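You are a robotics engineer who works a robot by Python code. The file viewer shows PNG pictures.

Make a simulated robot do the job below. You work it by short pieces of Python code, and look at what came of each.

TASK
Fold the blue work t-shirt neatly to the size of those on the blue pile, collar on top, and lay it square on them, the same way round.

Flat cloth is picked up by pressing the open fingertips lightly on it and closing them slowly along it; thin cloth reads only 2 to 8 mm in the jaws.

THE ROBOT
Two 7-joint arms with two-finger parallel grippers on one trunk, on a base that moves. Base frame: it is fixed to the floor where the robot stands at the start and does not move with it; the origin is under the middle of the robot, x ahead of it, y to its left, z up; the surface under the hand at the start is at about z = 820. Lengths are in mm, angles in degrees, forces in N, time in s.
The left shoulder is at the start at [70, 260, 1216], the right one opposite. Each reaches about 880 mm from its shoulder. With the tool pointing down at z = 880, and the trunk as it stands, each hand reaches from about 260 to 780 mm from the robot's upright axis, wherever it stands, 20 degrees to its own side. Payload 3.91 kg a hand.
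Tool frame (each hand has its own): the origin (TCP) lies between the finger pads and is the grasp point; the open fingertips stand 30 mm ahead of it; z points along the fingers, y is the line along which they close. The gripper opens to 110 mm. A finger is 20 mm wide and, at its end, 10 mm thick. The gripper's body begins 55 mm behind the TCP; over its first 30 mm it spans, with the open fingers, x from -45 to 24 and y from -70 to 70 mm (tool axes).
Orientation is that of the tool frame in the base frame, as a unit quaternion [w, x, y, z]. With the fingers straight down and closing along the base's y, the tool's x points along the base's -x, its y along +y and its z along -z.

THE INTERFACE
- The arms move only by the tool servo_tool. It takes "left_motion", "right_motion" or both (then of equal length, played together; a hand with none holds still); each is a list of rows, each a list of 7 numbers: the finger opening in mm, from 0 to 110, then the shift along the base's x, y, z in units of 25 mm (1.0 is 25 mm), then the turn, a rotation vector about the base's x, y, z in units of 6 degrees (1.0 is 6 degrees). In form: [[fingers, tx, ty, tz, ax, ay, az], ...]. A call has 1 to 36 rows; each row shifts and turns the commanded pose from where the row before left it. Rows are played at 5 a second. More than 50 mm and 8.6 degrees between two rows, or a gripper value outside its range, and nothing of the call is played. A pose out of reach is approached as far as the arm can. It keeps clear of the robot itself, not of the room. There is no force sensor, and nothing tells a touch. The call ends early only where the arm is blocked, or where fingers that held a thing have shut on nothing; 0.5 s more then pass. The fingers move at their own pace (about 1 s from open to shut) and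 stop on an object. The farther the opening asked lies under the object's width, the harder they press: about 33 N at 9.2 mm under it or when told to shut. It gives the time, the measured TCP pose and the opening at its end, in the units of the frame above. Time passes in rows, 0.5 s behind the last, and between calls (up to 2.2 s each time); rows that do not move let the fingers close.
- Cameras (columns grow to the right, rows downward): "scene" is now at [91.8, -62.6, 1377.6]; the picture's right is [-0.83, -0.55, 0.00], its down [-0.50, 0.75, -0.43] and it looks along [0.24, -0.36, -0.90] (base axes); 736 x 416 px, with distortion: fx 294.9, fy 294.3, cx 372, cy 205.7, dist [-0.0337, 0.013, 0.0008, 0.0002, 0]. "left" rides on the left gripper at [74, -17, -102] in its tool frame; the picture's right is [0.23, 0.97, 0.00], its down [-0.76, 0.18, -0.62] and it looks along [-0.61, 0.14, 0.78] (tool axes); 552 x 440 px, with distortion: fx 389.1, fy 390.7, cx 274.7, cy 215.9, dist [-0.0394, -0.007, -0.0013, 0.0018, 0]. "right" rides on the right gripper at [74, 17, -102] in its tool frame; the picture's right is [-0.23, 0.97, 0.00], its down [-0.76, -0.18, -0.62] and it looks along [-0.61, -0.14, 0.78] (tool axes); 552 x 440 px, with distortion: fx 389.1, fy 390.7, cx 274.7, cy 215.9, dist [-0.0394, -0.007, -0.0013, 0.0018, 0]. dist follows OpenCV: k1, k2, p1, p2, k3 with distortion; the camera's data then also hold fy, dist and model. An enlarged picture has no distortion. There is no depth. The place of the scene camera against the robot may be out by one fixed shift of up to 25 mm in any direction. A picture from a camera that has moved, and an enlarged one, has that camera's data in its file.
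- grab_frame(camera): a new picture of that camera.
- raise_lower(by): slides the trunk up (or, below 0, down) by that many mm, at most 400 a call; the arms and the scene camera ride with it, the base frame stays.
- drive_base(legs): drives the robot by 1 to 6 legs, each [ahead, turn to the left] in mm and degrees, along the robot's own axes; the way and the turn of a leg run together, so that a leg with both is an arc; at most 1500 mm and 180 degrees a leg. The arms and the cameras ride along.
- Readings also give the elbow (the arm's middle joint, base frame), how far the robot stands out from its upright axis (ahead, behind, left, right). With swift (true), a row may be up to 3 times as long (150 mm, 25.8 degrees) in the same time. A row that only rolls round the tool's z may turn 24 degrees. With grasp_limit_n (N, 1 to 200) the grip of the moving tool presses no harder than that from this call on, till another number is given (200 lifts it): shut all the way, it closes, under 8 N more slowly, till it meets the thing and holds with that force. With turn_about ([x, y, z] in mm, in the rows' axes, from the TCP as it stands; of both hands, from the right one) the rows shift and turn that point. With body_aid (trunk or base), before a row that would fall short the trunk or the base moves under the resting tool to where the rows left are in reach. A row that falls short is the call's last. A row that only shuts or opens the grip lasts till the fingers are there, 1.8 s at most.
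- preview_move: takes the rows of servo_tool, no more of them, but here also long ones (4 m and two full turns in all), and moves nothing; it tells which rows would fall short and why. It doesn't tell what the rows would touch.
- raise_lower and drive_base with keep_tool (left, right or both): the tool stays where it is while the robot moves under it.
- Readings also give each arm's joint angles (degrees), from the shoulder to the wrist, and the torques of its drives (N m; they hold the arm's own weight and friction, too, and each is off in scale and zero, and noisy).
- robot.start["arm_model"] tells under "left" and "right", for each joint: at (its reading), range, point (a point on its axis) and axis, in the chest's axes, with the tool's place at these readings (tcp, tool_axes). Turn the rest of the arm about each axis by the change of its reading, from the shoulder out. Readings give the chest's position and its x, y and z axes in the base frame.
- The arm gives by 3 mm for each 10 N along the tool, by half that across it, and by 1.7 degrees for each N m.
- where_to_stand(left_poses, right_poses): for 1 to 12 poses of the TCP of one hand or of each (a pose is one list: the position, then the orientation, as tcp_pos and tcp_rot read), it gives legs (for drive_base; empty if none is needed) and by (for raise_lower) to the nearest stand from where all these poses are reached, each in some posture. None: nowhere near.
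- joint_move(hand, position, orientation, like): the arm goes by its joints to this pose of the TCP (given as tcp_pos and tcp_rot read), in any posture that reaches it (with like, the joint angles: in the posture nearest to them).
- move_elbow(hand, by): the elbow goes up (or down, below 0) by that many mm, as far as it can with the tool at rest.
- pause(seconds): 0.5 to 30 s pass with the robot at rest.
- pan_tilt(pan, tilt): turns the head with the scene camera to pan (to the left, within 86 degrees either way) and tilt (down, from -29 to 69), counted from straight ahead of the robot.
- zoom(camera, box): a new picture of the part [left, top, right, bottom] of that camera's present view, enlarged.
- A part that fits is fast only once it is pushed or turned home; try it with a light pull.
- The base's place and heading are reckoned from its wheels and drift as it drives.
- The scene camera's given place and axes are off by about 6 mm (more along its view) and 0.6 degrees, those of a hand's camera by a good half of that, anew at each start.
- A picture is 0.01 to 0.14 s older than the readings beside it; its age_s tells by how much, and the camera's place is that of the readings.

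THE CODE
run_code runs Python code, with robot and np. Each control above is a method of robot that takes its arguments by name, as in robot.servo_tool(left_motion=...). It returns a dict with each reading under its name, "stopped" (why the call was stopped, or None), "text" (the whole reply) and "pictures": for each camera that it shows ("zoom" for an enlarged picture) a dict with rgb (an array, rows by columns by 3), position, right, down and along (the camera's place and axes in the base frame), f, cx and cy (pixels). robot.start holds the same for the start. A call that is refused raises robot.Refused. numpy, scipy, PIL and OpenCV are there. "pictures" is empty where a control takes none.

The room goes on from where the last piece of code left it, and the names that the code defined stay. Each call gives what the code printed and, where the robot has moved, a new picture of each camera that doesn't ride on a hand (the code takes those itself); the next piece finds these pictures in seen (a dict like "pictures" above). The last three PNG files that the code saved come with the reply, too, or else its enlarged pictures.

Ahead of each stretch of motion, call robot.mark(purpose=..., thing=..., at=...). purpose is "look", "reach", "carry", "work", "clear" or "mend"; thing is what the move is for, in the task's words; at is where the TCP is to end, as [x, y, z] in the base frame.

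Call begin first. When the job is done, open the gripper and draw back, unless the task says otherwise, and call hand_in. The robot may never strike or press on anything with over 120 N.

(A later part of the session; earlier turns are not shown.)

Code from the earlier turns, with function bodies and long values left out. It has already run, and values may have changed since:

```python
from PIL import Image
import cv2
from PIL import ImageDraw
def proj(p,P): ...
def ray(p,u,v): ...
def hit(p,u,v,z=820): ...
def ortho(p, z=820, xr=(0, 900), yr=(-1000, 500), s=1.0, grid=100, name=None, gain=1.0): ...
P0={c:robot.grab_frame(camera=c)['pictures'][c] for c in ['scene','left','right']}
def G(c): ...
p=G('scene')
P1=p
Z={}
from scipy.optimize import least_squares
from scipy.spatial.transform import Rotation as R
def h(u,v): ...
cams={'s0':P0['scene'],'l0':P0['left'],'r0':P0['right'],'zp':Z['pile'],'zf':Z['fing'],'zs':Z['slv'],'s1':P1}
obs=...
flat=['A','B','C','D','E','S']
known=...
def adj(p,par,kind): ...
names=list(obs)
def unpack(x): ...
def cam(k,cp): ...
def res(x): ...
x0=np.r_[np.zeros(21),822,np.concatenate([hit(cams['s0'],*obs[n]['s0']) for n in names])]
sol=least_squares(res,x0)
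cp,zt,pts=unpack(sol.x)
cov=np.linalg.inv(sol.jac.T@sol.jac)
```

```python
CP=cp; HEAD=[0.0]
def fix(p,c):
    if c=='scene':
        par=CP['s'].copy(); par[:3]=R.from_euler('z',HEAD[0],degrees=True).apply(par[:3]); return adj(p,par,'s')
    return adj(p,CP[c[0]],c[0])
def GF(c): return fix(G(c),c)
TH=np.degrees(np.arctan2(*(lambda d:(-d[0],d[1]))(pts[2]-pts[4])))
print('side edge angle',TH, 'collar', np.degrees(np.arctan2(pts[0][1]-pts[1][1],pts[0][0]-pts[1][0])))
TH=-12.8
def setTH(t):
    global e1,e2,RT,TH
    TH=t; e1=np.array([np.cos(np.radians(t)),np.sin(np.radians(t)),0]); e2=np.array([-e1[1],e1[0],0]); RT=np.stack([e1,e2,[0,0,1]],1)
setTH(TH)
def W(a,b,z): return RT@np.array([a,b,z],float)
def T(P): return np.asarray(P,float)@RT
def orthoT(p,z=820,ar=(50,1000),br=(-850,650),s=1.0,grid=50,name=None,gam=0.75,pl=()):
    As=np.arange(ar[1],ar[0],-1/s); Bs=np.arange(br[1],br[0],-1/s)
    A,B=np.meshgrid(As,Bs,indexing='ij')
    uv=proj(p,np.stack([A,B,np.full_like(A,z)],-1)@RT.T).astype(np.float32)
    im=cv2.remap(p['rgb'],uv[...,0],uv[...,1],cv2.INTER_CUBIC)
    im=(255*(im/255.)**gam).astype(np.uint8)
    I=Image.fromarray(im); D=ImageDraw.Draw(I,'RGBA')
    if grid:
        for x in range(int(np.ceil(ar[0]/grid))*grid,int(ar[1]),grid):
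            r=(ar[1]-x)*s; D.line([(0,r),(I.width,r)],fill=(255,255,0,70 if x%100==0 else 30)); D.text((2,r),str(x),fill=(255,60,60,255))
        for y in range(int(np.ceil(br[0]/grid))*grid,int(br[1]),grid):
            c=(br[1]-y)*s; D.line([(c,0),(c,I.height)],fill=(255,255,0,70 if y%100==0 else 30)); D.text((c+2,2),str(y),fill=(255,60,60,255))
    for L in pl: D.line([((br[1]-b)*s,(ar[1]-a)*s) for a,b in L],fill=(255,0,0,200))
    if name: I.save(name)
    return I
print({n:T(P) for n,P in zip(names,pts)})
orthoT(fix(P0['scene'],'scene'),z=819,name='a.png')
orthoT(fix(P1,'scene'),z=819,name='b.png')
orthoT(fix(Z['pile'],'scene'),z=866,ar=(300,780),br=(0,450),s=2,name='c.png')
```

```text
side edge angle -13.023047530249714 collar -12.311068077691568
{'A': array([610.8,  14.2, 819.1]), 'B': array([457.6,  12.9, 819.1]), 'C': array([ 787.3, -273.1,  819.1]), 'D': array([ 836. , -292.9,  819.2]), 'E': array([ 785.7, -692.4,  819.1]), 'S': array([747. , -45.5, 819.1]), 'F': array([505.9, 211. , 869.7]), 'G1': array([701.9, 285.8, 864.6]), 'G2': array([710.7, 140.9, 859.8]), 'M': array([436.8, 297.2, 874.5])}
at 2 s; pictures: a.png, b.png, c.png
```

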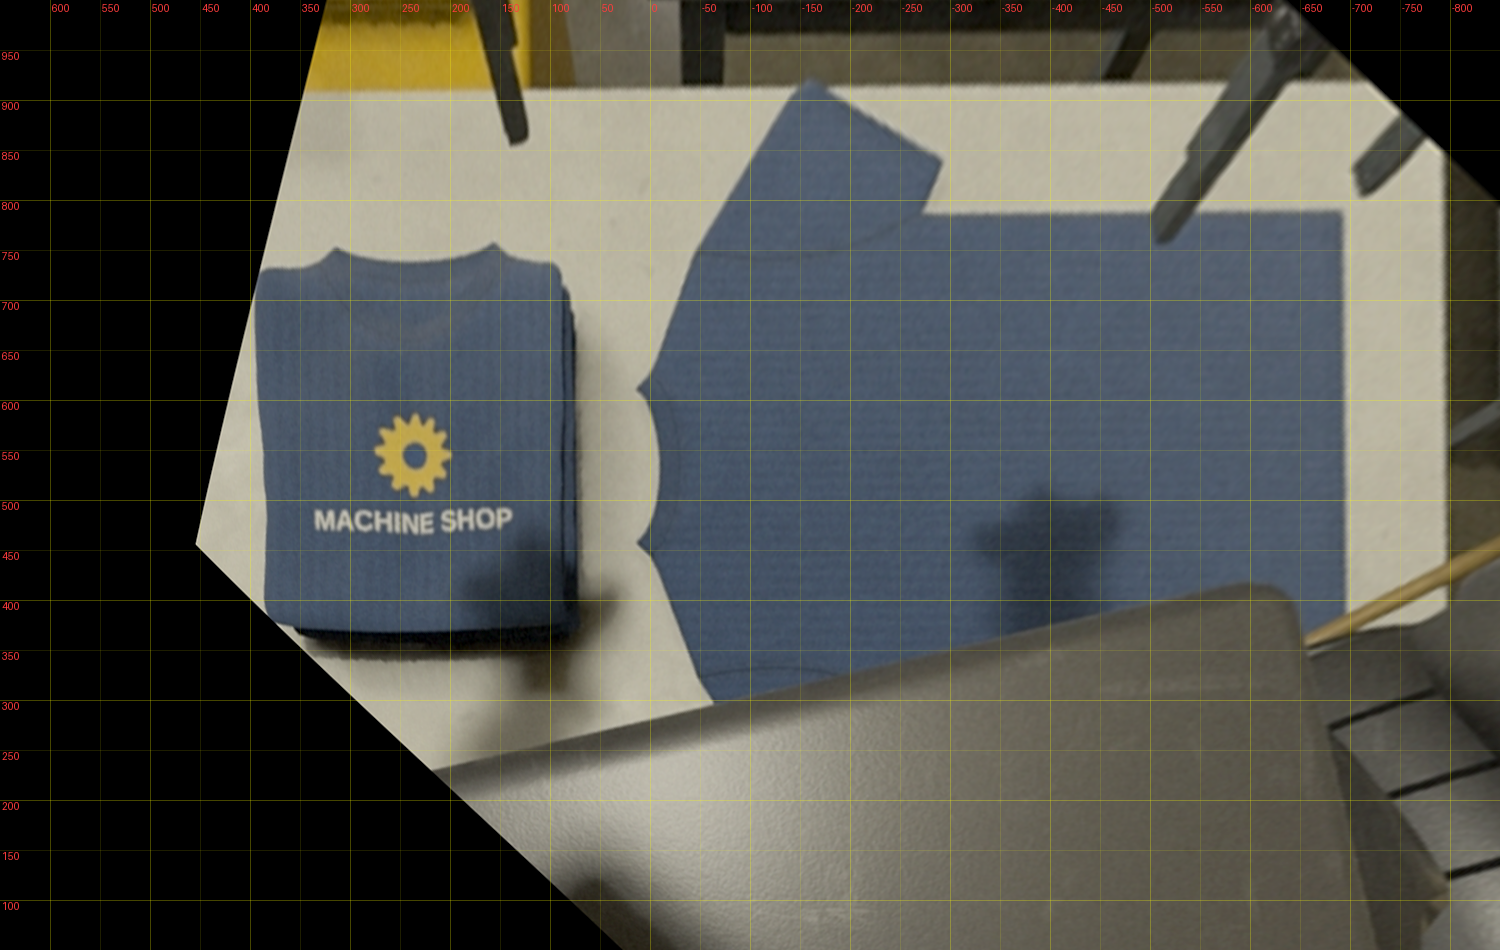

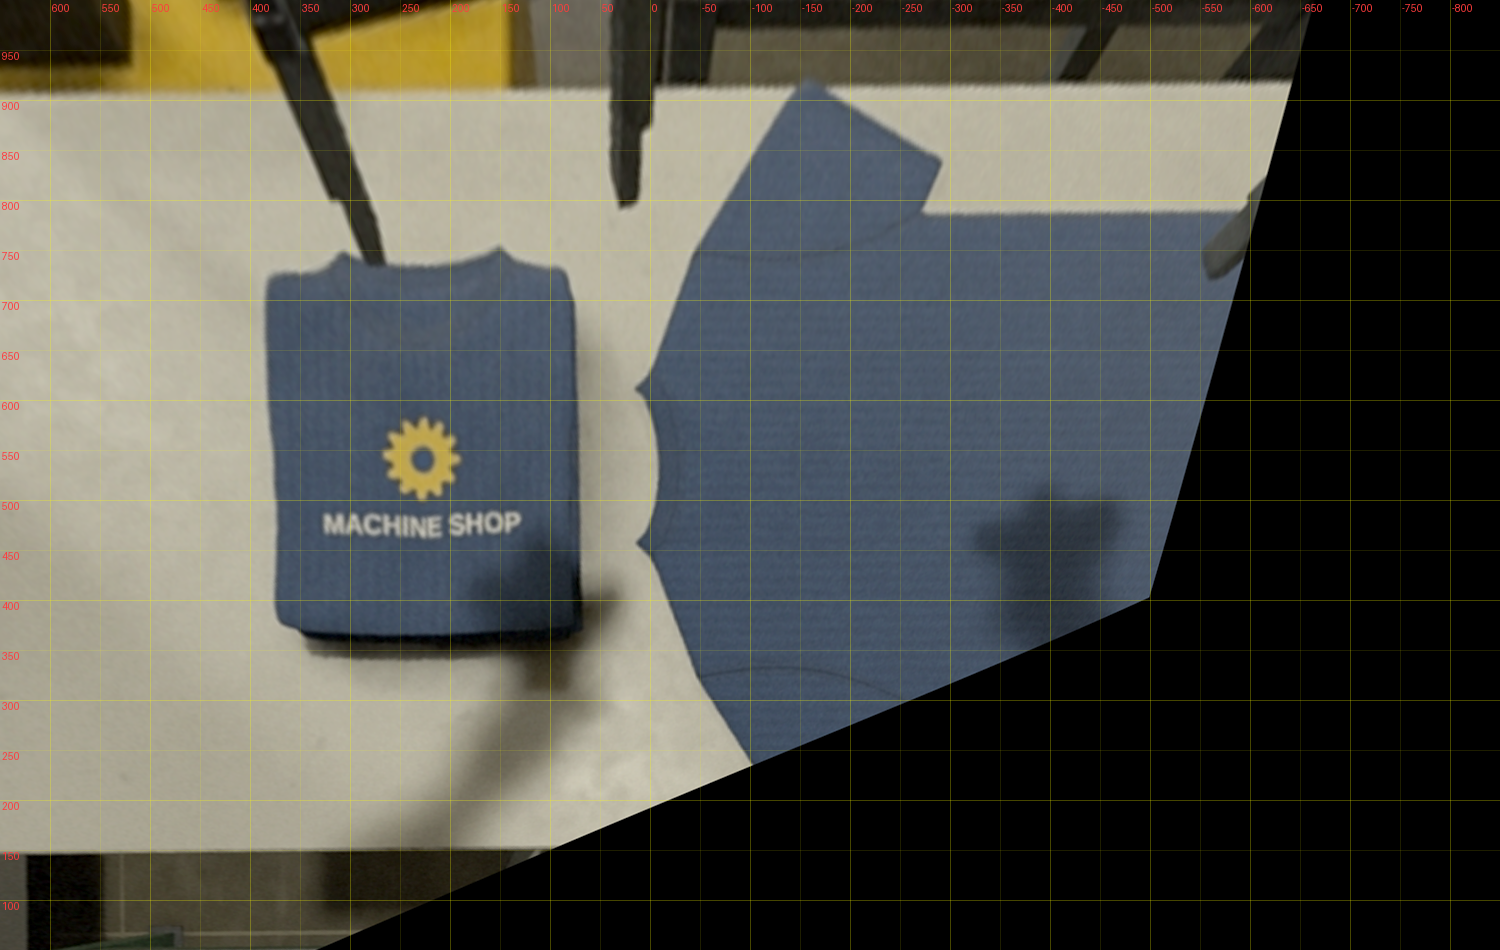

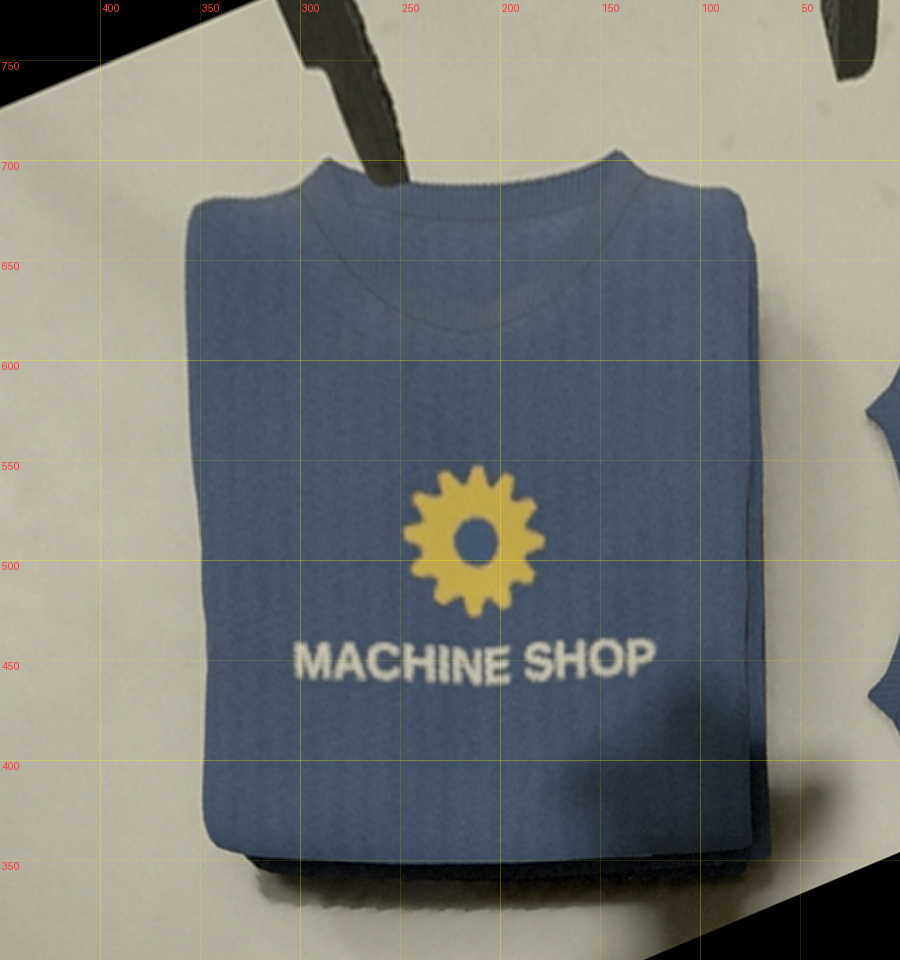

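```python
robot.mark(purpose="look",thing="floor beside the table",at=[456.6,-8.1,1162.6])
def up(p,name,gam=0.7,k=2):
    im=(255*(p['rgb']/255.)**gam).astype(np.uint8)
    Image.fromarray(im).resize((im.shape[1]*k,im.shape[0]*k),Image.LANCZOS).save(name)
robot.pan_tilt(pan=85,tilt=45); PL=GF('scene'); up(PL,'l.png')
robot.pan_tilt(pan=-85,tilt=40); PR=GF('scene'); up(PR,'r.png')
```

```text
at 7 s; pictures: scene, l.png, r.png
```

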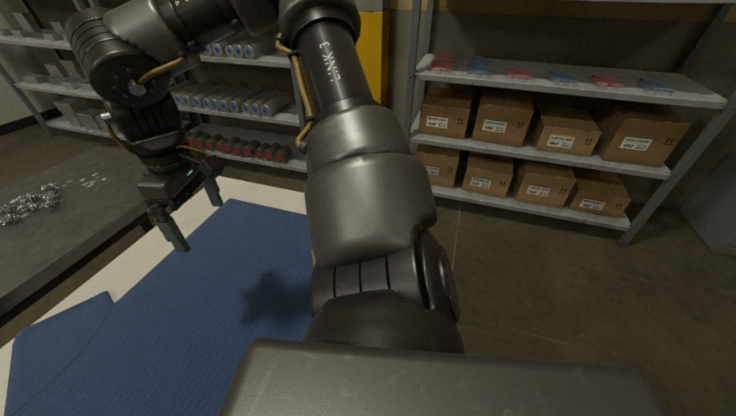

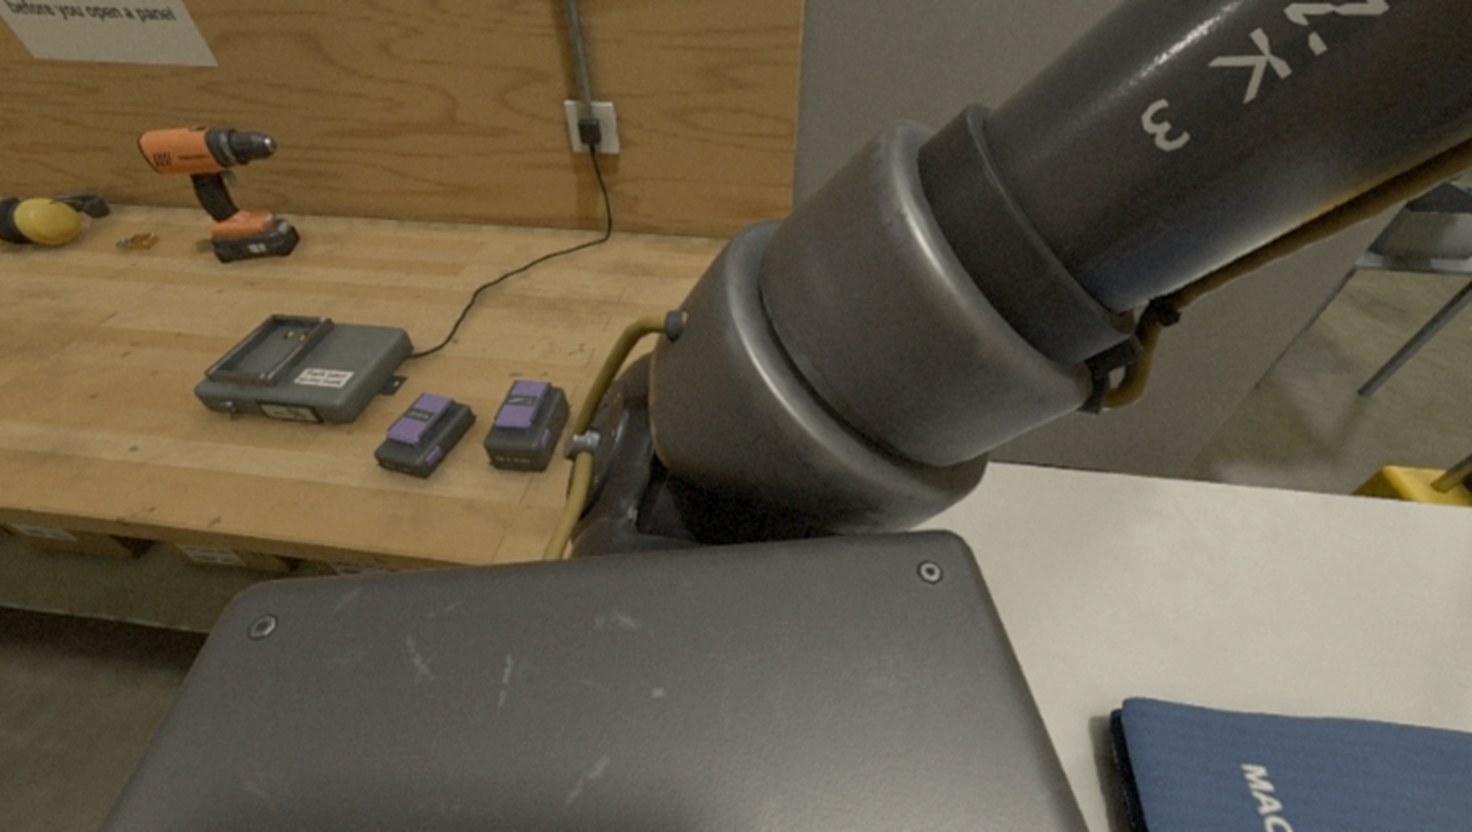

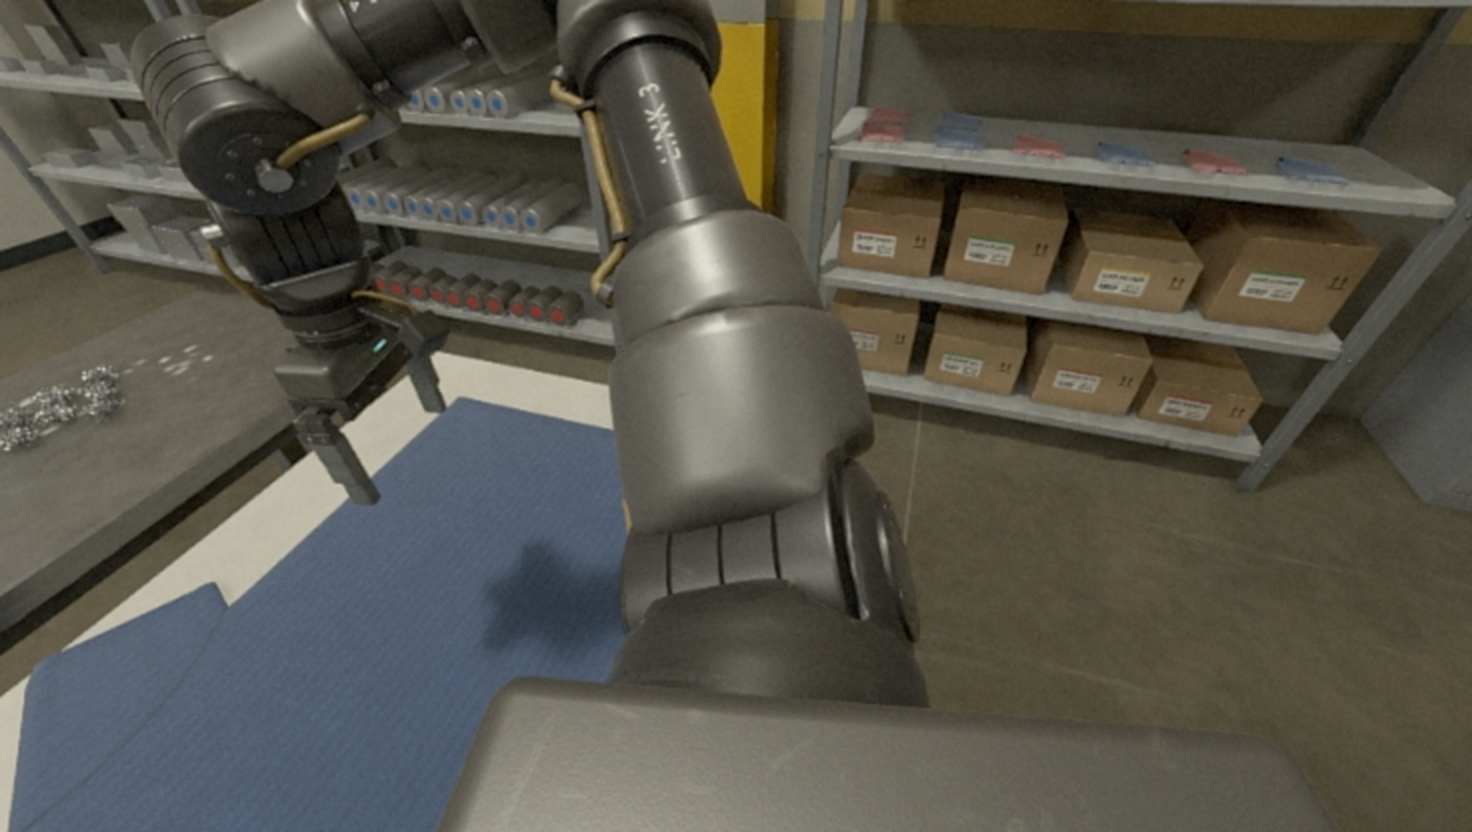

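```python
orthoT(PR,z=0,ar=(-2000,1000),br=(-2500,500),s=0.3,grid=250,name='a.png')
orthoT(PL,z=900,ar=(-1000,700),br=(0,1400),s=0.5,grid=100,name='b.png')
AM=robot.start['arm_model']
def fk(side,q):
    m=AM[side]; Rr=np.eye(3); t=np.zeros(3); P=[]
    for i in range(7):
        ax=np.array(m['axis'][i]); ax=ax/np.linalg.norm(ax); pt=np.array(m['point'][i])
        P.append(Rr@pt+t)
        Ri=R.from_rotvec(ax*np.radians(q[i]-m['at'][i])).as_matrix()
        t=t+Rr@(pt-Ri@pt); Rr=Rr@Ri
    return Rr@np.array(m['tcp'])+t, Rr@np.array(m['tool_axes']).T, np.array(P)
for s in ['left','right']:
    q=np.array(AM[s]['at']); q[3]=2; p_,R_,P_=fk(s,q); print(np.linalg.norm(P_[5]-P_[1]),np.linalg.norm(P_[3]-P_[1]),np.linalg.norm(P_[5]-P_[3]),np.linalg.norm(p_-P_[5]))
R0=np.diag([-1.,1,-1])
def ori(yaw=0,pa=0,pb=0):
    # table axes: first yaw about z, then fingers swing towards +a by pa and towards +b by pb
    return RT@R.from_euler('x',pb,degrees=True).as_matrix()@R.from_euler('y',-pa,degrees=True).as_matrix()@R.from_euler('z',yaw,degrees=True).as_matrix()@R0
def quat(M):
    x,y,z,w=R.from_matrix(M).as_quat(); return [float(w),float(x),float(y),float(z)]
def pose(a,b,z,M): return [float(v) for v in W(a,b,z)]+quat(M)
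for pa in [0,15,30]:
    r=robot.where_to_stand(left_poses=[pose(850,-210,850,ori(0,pa)),pose(220,-210,850,ori())],right_poses=[pose(770,-670,850,ori(0,pa)),pose(300,-670,850,ori())])
    print(pa,r['text'])
```

```text
681.1545899343299 379.67571689535265 304.52254432143445 190.0006578935978
649.6655604655197 379.679377896667 277.18625507048506 190.0007631563621
0 legs: None
by: None
15 legs: [[0.0, -78.7], [382.4, 0.0], [0.0, 63.7]]
by: 100.0
30 legs: [[0.0, -78.7], [382.4, 0.0], [0.0, 63.7]]
by: 100.0
at 7 s; pictures: scene, a.png, b.png
```

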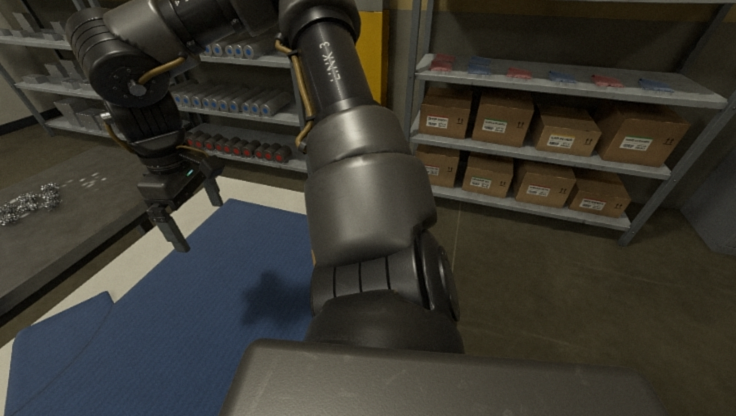

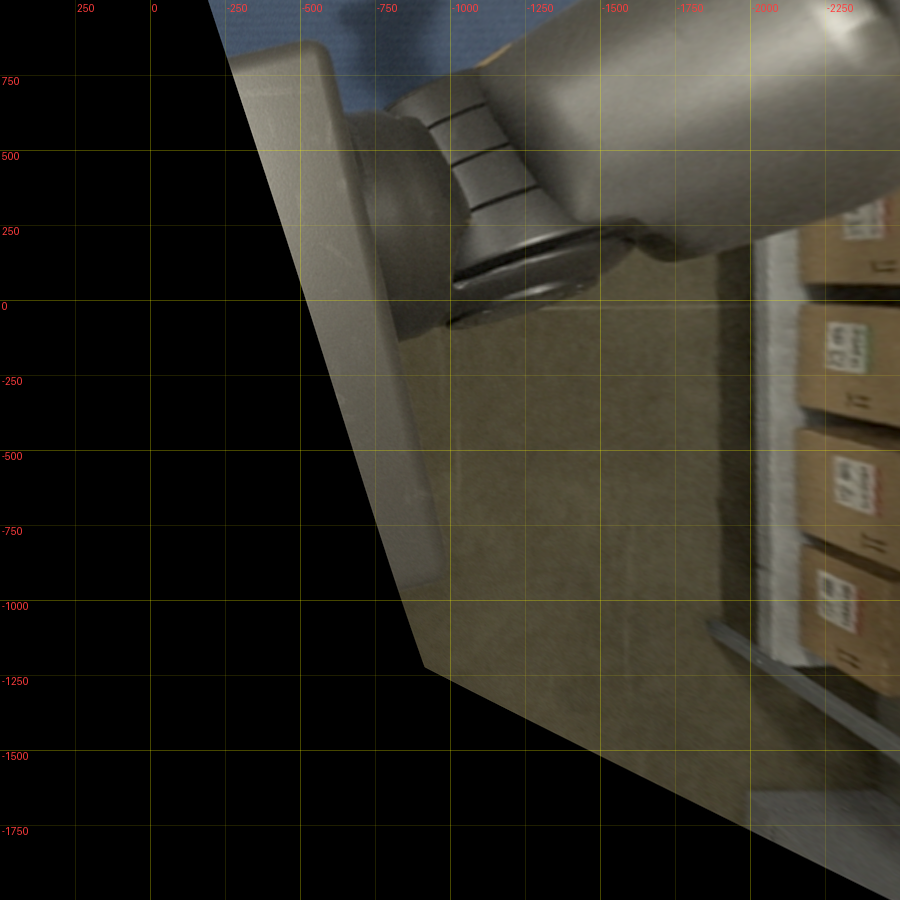

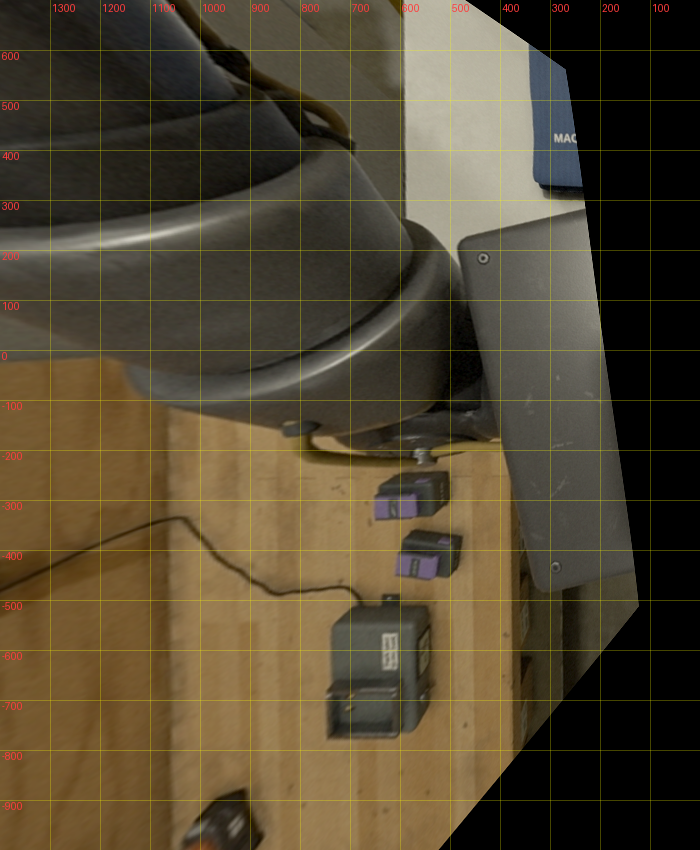

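```python
from scipy.spatial.transform import Slerp
def qM(q): return R.from_quat([q[1],q[2],q[3],q[0]]).as_matrix()
ST={}
def upd(r):
    for s in ['left','right']:
        if s+'_tcp_pos' in r: ST[s]=(float(r[s+'_grip_width']),np.array(r[s+'_tcp_pos'],float),qM(r[s+'_tcp_rot']))
    if 'left_tcp_pos' in r: ST['r']=r
    return r
upd(robot.start)
def mkrows(start,poses):
    _,p,M=start; rows=[]
    for g,p2,M2 in poses:
        rows.append([float(g)]+[float(v) for v in (p2-p)/25]+[float(v) for v in np.degrees(R.from_matrix(M2@M.T).as_rotvec())/6]); p,M=p2,M2
    return rows
def hyp(stand,P,M,dz=0):
    a0,b0,hd=stand; Rz=R.from_euler('z',-(hd+TH),degrees=True).as_matrix()
    return Rz@(P-W(a0,b0,0))-np.array([0,0,dz]),Rz@M
def prev(stand,L,Rr,dz=0):
    kw={}
    for s,l in (('left',L),('right',Rr)):
        if l: kw[s+'_motion']=mkrows(ST[s],[(50,)+hyp(stand,W(a,b,z),M,dz) for a,b,z,M in l])
    return robot.preview_move(**kw)['text']
for yl,yr in [(-90,90),(90,-90)]:
  for stand in [(-140,-420,0)]:
    L=[(190,-165,950,ori(yl/2)),(190,-165,850,ori(yl)),(90,-165,890,ori(yl)),(270,-165,1030,ori(yl)),(470,-165,870,ori(yl,-25))]
    Rr=[(315,-670,950,ori(yr/2)),(315,-670,850,ori(yr)),(215,-670,870,ori(yr)),(270,-670,930,ori(yr)),(350,-670,870,ori(yr,-25))]
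    print(yl,yr,stand,prev(stand,L,Rr))
```

```text
-90 90 (-140, -420, 0) left hand would fall short: row 1, 2, 3, 4, 5 (row 1: joint 3, 7 at its end (1 is at the shoulder); short by 221.0 mm and 28.0 degrees; another posture of the arm reaches the last pose; with body_aid the robot looks for a place from which the rows are in reach)
right hand would fall short: row 1, 2, 3, 4, 5 (row 1: joint 1, 2 at its end (1 is at the shoulder); short by 4.0 mm and 0.0 degrees; another posture of the arm reaches the last pose; with body_aid the robot looks for a place from which the rows are in reach)
90 -90 (-140, -420, 0) left hand would fall short: row 1, 2, 3, 4, 5 (row 1: joint 3, 4 at its end (1 is at the shoulder); short by 45.0 mm and 6.0 degrees; another posture of the arm reaches the last pose; with body_aid the robot looks for a place from which the rows are in reach)
right hand would fall short: row 1, 2, 3, 4, 5 (row 1: joint 7 at its end (1 is at the shoulder); short by 156.0 mm and 26.0 degrees; another posture of the arm reaches the last pose; with body_aid the robot looks for a place from which the rows are in reach)
at 7 s; pictures: scene
```

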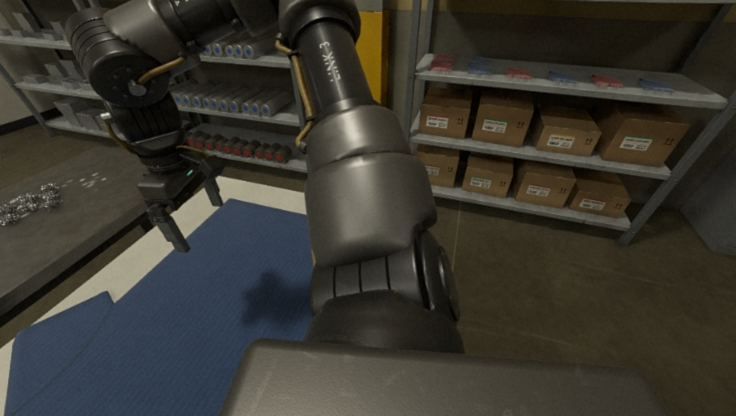

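```python
def fkJ(side,q):
    m=AMn[side]; Rr=np.eye(3); t=np.zeros(3); P=[];A=[]
    for i in range(7):
        ax=m['axis'][i]; pt=m['point'][i]
        P.append(Rr@pt+t); A.append(Rr@ax)
        th=np.radians(q[i]-m['at'][i]); K=m['K'][i]
        Ri=np.eye(3)+np.sin(th)*K+(1-np.cos(th))*m['K2'][i]
        t=t+Rr@(pt-Ri@pt); Rr=Rr@Ri
    p=Rr@m['tcp']+t; P=np.array(P);A=np.array(A)
    return p,Rr@m['M'],P,np.vstack([np.cross(A,p-P).T,A.T*200])*np.pi/180
AMn={}
for s in AM:
    m=AM[s]; ax=np.array(m['axis']); ax/=np.linalg.norm(ax,axis=1)[:,None]
    K=[np.array([[0,-a[2],a[1]],[a[2],0,-a[0]],[-a[1],a[0],0]]) for a in ax]
    AMn[s]=dict(axis=ax,point=np.array(m['point']),at=np.array(m['at']),tcp=np.array(m['tcp']),M=np.array(m['tool_axes']).T,K=K,K2=[k@k for k in K],rg=np.array(m['range']))
def ik(side,p,M,q0,it=60,cen=True):
    rg=AMn[side]['rg']; q=np.array(q0,float); mid=rg.mean(1); hw=(rg[:,1]-rg[:,0])/2
    for k in range(it):
        p1,M1,P,J=fkJ(side,q)
        e=np.r_[p-p1,200*R.from_matrix(M@M1.T).as_rotvec()]
        Ji=J.T@np.linalg.inv(J@J.T+0.02*np.eye(6))
        dq=Ji@e
        if cen and k<it-6:
            g=-((q-mid)/hw)**5/hw*600
            dq+=np.clip((np.eye(7)-np.linalg.pinv(J)@J)@g,-4,4)
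        dq*=min(1,15/max(abs(dq).max(),1e-9)); q=np.clip(q+dq,rg[:,0],rg[:,1])
    p1,M1,P,J=fkJ(side,q); e=np.r_[p-p1,200*R.from_matrix(M@M1.T).as_rotvec()]
    return q,np.linalg.norm(e),np.minimum(q-rg[:,0],rg[:,1]-q).min(),P
def rel(stand,a,b,z,M,zc=1216):
    P,M2=hyp(stand,W(a,b,z),M); return P-np.array([0,0,zc]),M2
rng=np.random.default_rng(0)
def sols(side,p,M,n=24):
    out=[]
    for i in range(n):
        rg=AMn[side]['rg']; q,e,mg,P=ik(side,p,M,rng.uniform(rg[:,0],rg[:,1]),90)
        if e<1.5 and not any(abs(q-o[0]).max()<20 for o in out): out.append((q,mg,P[3]))
    return sorted(out,key=lambda o:-o[1])
np.set_printoptions(precision=0,suppress=True,linewidth=160)
stand=(-140,-420,0)
for side,pp in [('left',[(190,-165,850),(90,-165,890),(270,-165,1030),(470,-165,870)]),('right',[(315,-670,850),(215,-670,870),(270,-670,930),(350,-670,870)])]:
    for y in (-90,90):
        print(side,y)
        for q,mg,el in sols(side,*rel(stand,*pp[0],ori(y))):
            print('  ',q,round(mg),el)
            for w in pp[1:]:
                q,e,mg,P=ik(side,*rel(stand,*w,ori(y)),q); print('       ',q,round(e),round(mg),P[3])
```

```text
left -90
   [  93.   35. -125.  138.  -64.  -22.   97.] 6 [394. 458.   0.]
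        [ 102.   20. -142.  144.  -58.  -38.  125.] 132 0 [429. 372.  53.]
        [ 124.   37. -121.  132.  -66.   14.   91.] 0 12 [342. 468. 165.]
        [  94.   22. -120.   73.  -64.   12.   52.] 0 20 [430. 380.  13.]
left 90
   [  93.   35. -125.  138.  -64.  -22.  -83.] 6 [394. 458.   0.]
        [ 102.   20. -141.  144.  -59.  -38.  -55.] 133 0 [429. 373.  51.]
        [ 124.   37. -121.  132.  -66.   14.  -89.] 0 12 [342. 468. 165.]
        [  96.   22. -122.   74.  -62.   13. -126.] 0 22 [430. 378.  18.]
right -90
   [  93.   34. -119.  113.  -64.   -7. -104.] 20 [ 398. -451.    5.]
        [  97.   35. -124.  136.  -65.  -16.  -85.] 0 8 [ 394. -457.   23.]
        [ 107.   36. -122.  129.  -65.   -2.  -91.] 0 15 [ 382. -460.   81.]
        [  97.   32. -120.  107.  -63.   -2. -107.] 0 21 [ 403. -440.   26.]
right 90
   [ 100.   30. -131.  114.  -54.   -5.   78.] 16 [ 406. -431.   41.]
        [  97.   35. -124.  136.  -64.  -16.   95.] 0 8 [ 394. -456.   24.]
        [ 107.   36. -122.  129.  -65.   -2.   89.] 0 15 [ 382. -460.   81.]
        [  97.   33. -119.  107.  -64.   -2.   72.] 0 20 [ 403. -441.   25.]
at 7 s; pictures: none, as the robot has not moved
```

```python
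QL=np.array([100,30,-125,120,-60,0,90.]); QR=np.array([100,30,-125,115,-60,0,80.])
def chk(side,stand,zc,wps,q,verbose=False):
    out=[]
    for w in wps:
        q,e,mg,P=ik(side,*rel(stand,*w,zc=zc),q,50); out.append('%d/%d'%(e,mg))
        if verbose: print('   ',q,round(e),round(mg),P[3])
    return ' '.join(out)
c=405
for zc in (1216,1280,1340):
  for a0 in (-180,-215,-250):
    stand=(a0,-420,0)
    L=[(185,-165,848,ori(-90)),(c-335,-165,900,ori(-90,-15)),(c-250,-165,990,ori(-90,-20)),(c-143,-165,1020,ori(-90,-25)),(c+52,-165,870,ori(-90,-15)),(c+100,-165,880,ori(-90,0))]
    Rr=[(315,-670,848,ori(90)),(c-200,-670,865,ori(90)),(c-143,-670,900,ori(90,-20)),(c-86,-670,870,ori(90,-30))]
    print(zc,a0,'L',chk('left',stand,zc,L,QL),'| R',chk('right',stand,zc,Rr,QR))
print('far')
for zc in (1150,1216,1280):
  for stand in ((0,-420,0),(0,-420,-8),(-10,-400,-12)):
    L=[(c+358,-165,848,ori(-90)),(c+280,-165,980,ori(-90,10)),(c+143,-165,1020,ori(-90,15)),(c-52,-165,875,ori(-90,15)),(c-100,-165,885,ori(-90,0))]
    Rr=[(c+220,-670,848,ori(90)),(c+143,-670,900,ori(90,20)),(c+86,-670,870,ori(90,30)),(c+30,-670,880,ori(90,20))]
    print(zc,stand,'L',chk('left',stand,zc,L,QL),'| R',chk('right',stand,zc,Rr,QR))
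```

```text
1216 -180 L 0/12 35/0 0/10 0/16 11/0 0/18 | R 0/20 0/14 0/18 0/11
1216 -215 L 0/19 0/1 0/17 0/13 144/0 60/0 | R 0/20 0/19 0/18 0/5
1216 -250 L 0/20 0/8 0/17 0/8 180/0 179/0 | R 0/20 0/19 0/17 49/0
1280 -180 L 0/20 0/3 0/13 0/17 60/0 0/12 | R 0/22 0/19 0/18 0/13
1280 -215 L 0/21 0/9 0/18 0/15 171/0 113/0 | R 0/22 0/20 0/18 0/4
1280 -250 L 0/21 0/15 0/18 0/11 178/0 169/0 | R 0/22 0/20 0/17 90/0
1340 -180 L 0/22 0/12 0/18 0/18 126/0 30/0 | R 0/24 0/21 0/19 0/12
1340 -215 L 0/23 0/17 0/18 0/17 172/0 159/0 | R 0/24 0/21 0/18 18/0
1340 -250 L 0/24 0/19 0/18 0/14 188/0 179/0 | R 0/24 0/22 0/17 143/0
far
1150 (0, -420, 0) L 175/0 0/19 0/17 59/0 64/0 | R 0/19 0/19 0/12 0/5
1150 (0, -420, -8) L 80/0 0/15 0/14 117/0 120/0 | R 0/18 0/21 0/20 0/13
1150 (-10, -400, -12) L 49/0 0/15 0/13 129/0 131/0 | R 0/15 0/22 0/22 0/19
1216 (0, -420, 0) L 179/0 0/21 0/18 9/0 21/0 | R 0/20 0/21 0/19 0/11
1216 (0, -420, -8) L 109/0 0/17 0/15 57/0 70/0 | R 0/19 0/22 0/22 0/18
1216 (-10, -400, -12) L 77/0 0/16 0/14 67/0 80/0 | R 0/10 0/23 0/24 0/21
1280 (0, -420, 0) L 174/0 0/23 0/19 0/7 0/5 | R 0/22 0/23 0/25 0/19
1280 (0, -420, -8) L 152/0 0/22 0/17 0/2 2/0 | R 0/22 0/24 0/26 0/21
1280 (-10, -400, -12) L 142/0 530/0 361/0 252/0 280/0 | R 23/0 0/25 0/29 0/22
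at 7 s; pictures: none, as the robot has not moved
```

```python
def ik(side,p,M,q0,it=60,cen=True):
    rg=AMn[side]['rg']; mid=rg.mean(1); hw=(rg[:,1]-rg[:,0])/2; q0=np.clip(np.array(q0,float),rg[:,0]+.5,rg[:,1]-.5)
    def f(q):
        p1,M1,P,J=fkJ(side,q)
        return np.r_[p1-p,200*R.from_matrix(M1@M.T).as_rotvec(),2*((q-mid)/hw)**5,0.004*(q-q0)]
    def jac(q):
        return np.vstack([fkJ(side,q)[3],np.diag(10*((q-mid)/hw)**4/hw),0.004*np.eye(7)])
    q=least_squares(f,q0,jac,bounds=(rg[:,0],rg[:,1]),max_nfev=it).x
    return q,np.linalg.norm(f(q)[:6]),np.minimum(q-rg[:,0],rg[:,1]-q).min(),fkJ(side,q)[2]
for zc in (1216,1280):
  for a0 in (-180,-215,-250):
    stand=(a0,-420,0)
    L=[(185,-165,848,ori(-90)),(c-335,-165,900,ori(-90,-15)),(c-250,-165,990,ori(-90,-20)),(c-143,-165,1020,ori(-90,-25)),(c+52,-165,870,ori(-90,-10)),(c+100,-165,880,ori(-90,0))]
    Rr=[(315,-670,848,ori(90)),(c-200,-670,865,ori(90)),(c-143,-670,900,ori(90,-20)),(c-86,-670,870,ori(90,-30))]
    print(zc,a0,'L',chk('left',stand,zc,L,QL),'| R',chk('right',stand,zc,Rr,QR))
print('far')
for zc in (1150,1216,1280):
  for stand in ((0,-420,0),(0,-420,-8),(0,-400,-14)):
    L=[(c+358,-165,848,ori(-90)),(c+280,-165,980,ori(-90,10)),(c+143,-165,1020,ori(-90,15)),(c-52,-165,875,ori(-90,0)),(c-100,-165,885,ori(-90,-10))]
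    Rr=[(c+220,-670,848,ori(90)),(c+143,-670,900,ori(90,20)),(c+86,-670,870,ori(90,30)),(c+30,-670,880,ori(90,20))]
    print(zc,stand,'L',chk('left',stand,zc,L,QL),'| R',chk('right',stand,zc,Rr,QR))
chk('left',(0,-420,-8),1216,L,QL,True)
```

```text
1216 -180 L 0/12 13/0 0/10 0/15 0/14 0/15 | R 0/19 0/14 0/17 0/13
1216 -215 L 0/18 0/1 0/17 0/14 6/0 6/0 | R 0/19 0/18 0/16 0/8
1216 -250 L 0/18 0/8 0/16 0/11 26/0 27/0 | R 0/19 0/18 0/15 4/0
1280 -180 L 0/19 0/3 0/13 0/15 0/12 0/14 | R 0/20 0/19 0/17 0/13
1280 -215 L 0/19 0/9 0/17 0/14 13/0 13/0 | R 0/21 0/19 0/17 0/7
1280 -250 L 0/20 0/15 0/17 0/13 33/0 35/0 | R 0/21 0/20 0/16 10/0
far
1150 (0, -420, 0) L 30/0 0/16 0/17 0/1 2/0 | R 0/17 0/19 0/12 0/5
1150 (0, -420, -8) L 9/0 0/15 0/14 16/0 28/0 | R 0/17 0/21 0/20 0/13
1150 (0, -400, -14) L 0/9 0/14 0/12 34/0 45/0 | R 0/16 0/22 0/22 0/19
1216 (0, -420, 0) L 36/0 0/18 0/18 0/7 0/3 | R 0/18 0/20 0/19 0/11
1216 (0, -420, -8) L 13/0 0/17 0/15 0/0 7/0 | R 0/17 0/22 0/21 0/18
1216 (0, -400, -14) L 0/3 0/16 0/13 12/0 23/0 | R 0/13 0/23 0/23 0/21
1280 (0, -420, 0) L 46/0 0/19 0/19 0/15 0/11 | R 0/20 0/22 0/24 0/19
1280 (0, -420, -8) L 22/0 0/19 0/17 0/8 0/5 | R 0/18 0/23 0/25 0/20
1280 (0, -400, -14) L 6/0 0/18 0/15 0/4 0/1 | R 1/0 0/24 0/27 0/22
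    [  84.    9. -147.   20.  -50.   48.   42.] 14 0 [442. 302. -63.]
    [ 107.   33. -120.   77.  -67.   10.   53.] 0 17 [391. 446.  80.]
    [ 120.   45. -122.  120.  -68.   -2.   79.] 0 16 [324. 512. 129.]
    [  98.   46. -126.  144.  -66.  -21.  100.] 0 0 [352. 513.  19.]
    [ 109.   37. -147.  144.  -46.  -12.   97.] 8 0 [372. 476.  78.]
at 7 s; pictures: none, as the robot has not moved
```

```python
robot.mark(purpose="reach",thing="blue work t-shirt",at=[float(v) for v in W(250,-330,1160)])
r=upd(robot.drive_base(legs=[[-220,60],[-186,0],[0,-72.8]]))
print(r['text'])
r=upd(robot.pan_tilt(pan=0,tilt=55))
HEAD[0]=r['robot x, y, heading'][2]
p=GF('scene'); up(p,'s.png'); orthoT(p,z=819,name='o.png')
```

```text
time: 13.8
left_tcp_pos: [162.2, -375.2, 1162.6]
left_tcp_rot: [-0.001, 0.117, 0.993, 0.002]
left_grip_width: 110.0
left_joint angles: [147.6, -8.5, -133.0, 99.7, -27.6, 48.5, -156.4]
left_joint torques: [15.39, 7.97, 1.68, -5.4, -0.05, -0.06, 0.02]
left_elbow: [42.0, -150.0, 1518.0]
right_tcp_pos: [10.7, -823.7, 1089.1]
right_tcp_rot: [0.002, 0.118, 0.993, 0.0]
right_grip_width: 110.0
right_joint angles: [-22.6, 128.2, 16.3, 115.8, -63.6, 26.2, 135.3]
right_joint torques: [12.8, 13.35, 6.36, -3.08, -0.13, 0.01, 0.02]
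right_elbow: [-223.0, -841.0, 1427.0]
trunk travel left (down, up): [-726.0, 214.0]
robot x, y, heading: [-275.6, -263.9, -13.4]
stands out: [510.0, 280.0, 320.0, 640.0]
chest position: [-279.4, -260.3, 1216.2]
chest axes: [[0.9723, -0.2339, 0.0], [0.2339, 0.9723, 0.0006], [-0.0002, -0.0006, 1.0]]
head pan, tilt: [-85.1, 39.9]
at 16 s; pictures: scene, s.png, o.png
```

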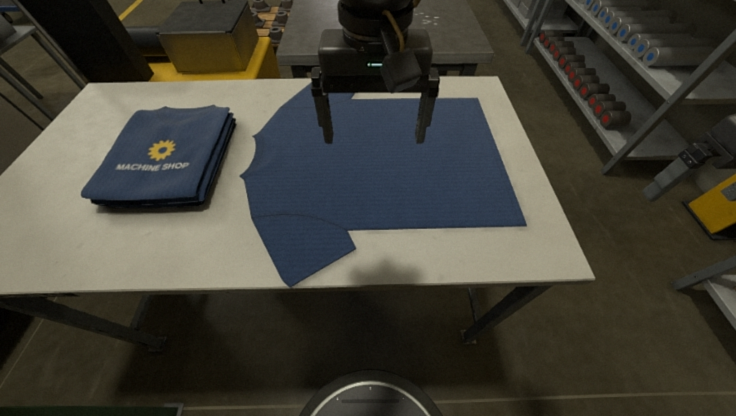

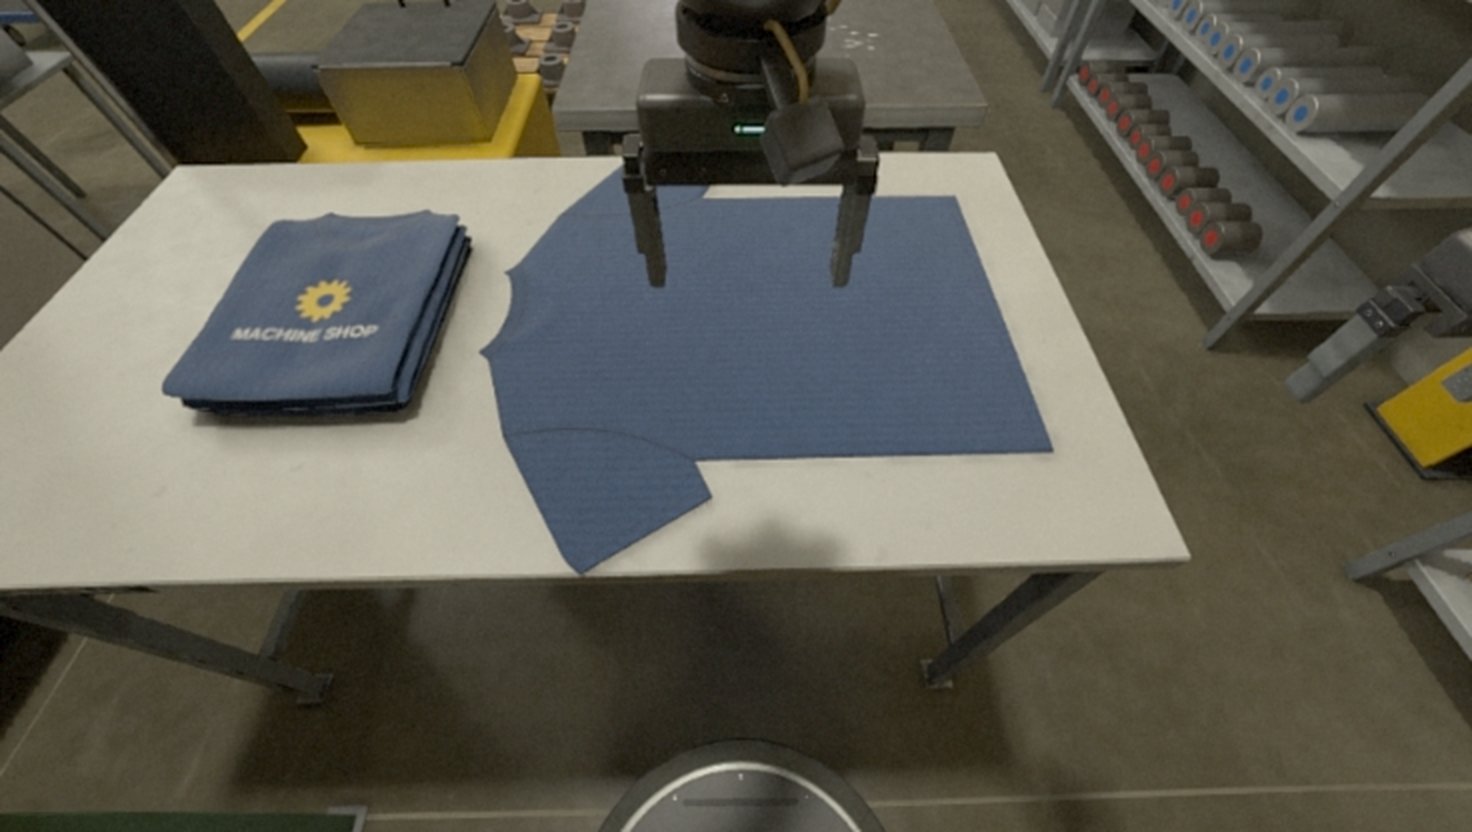

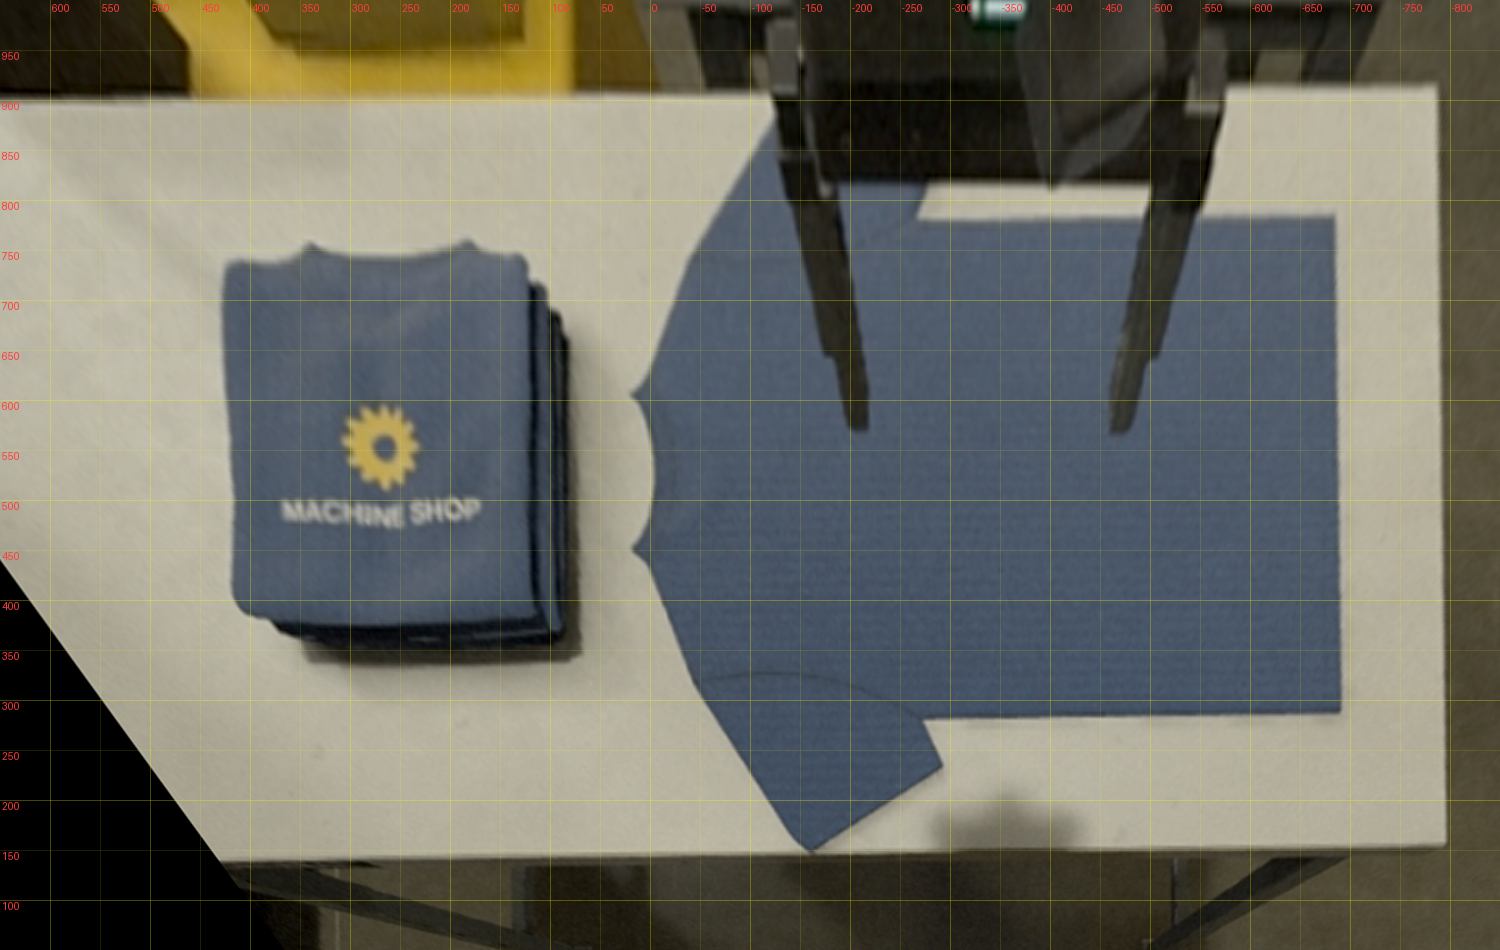

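```python
O=np.zeros(3)
def W(a,b,z): return O+RT@np.array([a,b,z],float)
def T(P): return (np.asarray(P,float)-O)@RT
def samp(p,ABZ):
    uv=proj(p,O+ABZ@RT.T).astype(np.float32)
    return cv2.remap(p['rgb'],uv[...,0],uv[...,1],cv2.INTER_CUBIC),uv
def orthoT(p,z=820,ar=(50,1000),br=(-850,650),s=1.0,grid=50,name=None,gam=0.75,pl=()):
    As=np.arange(ar[1],ar[0],-1/s); Bs=np.arange(br[1],br[0],-1/s)
    A,B=np.meshgrid(As,Bs,indexing='ij')
    im,_=samp(p,np.stack([A,B,np.full_like(A,z)],-1))
    im=(255*(im/255.)**gam).astype(np.uint8)
    I=Image.fromarray(im); D=ImageDraw.Draw(I,'RGBA')
    if grid:
        for x in range(int(np.ceil(ar[0]/grid))*grid,int(ar[1]),grid):
            r=(ar[1]-x)*s; D.line([(0,r),(I.width,r)],fill=(255,255,0,70 if x%100==0 else 30)); D.text((2,r),str(x),fill=(255,60,60,255))
        for y in range(int(np.ceil(br[0]/grid))*grid,int(br[1]),grid):
            c=(br[1]-y)*s; D.line([(c,0),(c,I.height)],fill=(255,255,0,70 if y%100==0 else 30)); D.text((c+2,2),str(y),fill=(255,60,60,255))
    for L in pl: D.line([((br[1]-b)*s,(ar[1]-a)*s) for a,b in L],fill=(255,0,0,200))
    if name: I.save(name)
    return I
def edge(p,a,b,d,sign,z=819,w=25):
    # strongest step of the red channel along direction d through (a,b); sign +1: brighter along d
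    t=np.arange(-w,w,0.5); pts_=np.array([[[a+d[0]*k-d[1]*j,b+d[1]*k+d[0]*j,z] for k in t] for j in range(-4,5,2)],float)
    im,uv=samp(p,pts_)
    H,Wd=p['rgb'].shape[:2]
    if uv[...,0].min()<2 or uv[...,1].min()<2 or uv[...,0].max()>Wd-3 or uv[...,1].max()>H-3: return None
    g=np.gradient(cv2.GaussianBlur(im[...,0].astype(np.float32).mean(0)[None],(0,0),2)[0])*sign
    i=g.argmax()
    if g[i]<1.5 or i<4 or i>len(t)-5: return None
    k=(t[i-4:i+5]*g[i-4:i+5]).sum()/g[i-4:i+5].sum()
    return np.array([a+d[0]*k,b+d[1]*k])
def tedges(p):
    far=[e for e in (edge(p,914,b,(1,0),-1) for b in range(-760,620,40)) if e is not None]
    rt=[e for e in (edge(p,a,-795,(0,1),1) for a in range(180,900,40)) if e is not None]
    near=[e for e in (edge(p,150,b,(1,0),1) for b in range(-760,620,40)) if e is not None]
    return np.array(far),np.array(rt),np.array(near)
np.set_printoptions(precision=1)
P2=p
for e in tedges(p): print(e.T)
for uv in [h(935,678),h(312,690),h(742,738)]: print(T(hit(p,*uv,0)))
print(T(hit(p,*h(1060,575),760)),T(ST['r']['chest position']))
```

```text
[[ 913.   912.5  912.5  912.5  913.   897.5  900.   906.   905.4  906.   907.5  904.   903.   935.8  899.5  903.4  899.1  899.5  900.5]
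 [-760.  -720.  -680.  -640.  -600.  -560.  -120.   -80.   -40.     0.    40.    80.   160.   280.   440.   480.   520.   560.   600. ]]
[[ 180.   220.   260.   300.   340.   380.   420.   460.   500.   540.   580.   620.   660.   700.   740.   780.   820.   860. ]
 [-795.5 -795.  -794.5 -794.  -793.9 -793.  -792.5 -792.4 -791.5 -791.  -791.  -790.1 -789.5 -789.5 -788.5 -788.5 -788.  -787.5]]
[[ 153.6  152.5  152.5  151.6  151.5  151.1  154.3  150.1  149.5  152.5  152.5  151.6  148.   147.5  146.1  145.3  146.1  145.1  145.1  143.7  143.6  143.6
   142.6  142.5  141.5  141.6  141.5  140.   140.1  139.1]
 [-760.  -720.  -680.  -640.  -600.  -560.  -520.  -480.  -440.  -400.  -360.  -320.  -280.  -240.  -200.  -160.  -120.   -80.   -40.     0.    40.    80.
   120.   160.   200.   240.   280.   320.   360.   400. ]]
[ 195.8 -752.2    0. ]
[183.9 629.5   0. ]
[  83.9 -321.9    0. ]
[ 160.7 -683.6  760. ] [-214.6 -315.3 1216.2]
at 16 s; pictures: none, as the robot has not moved
```

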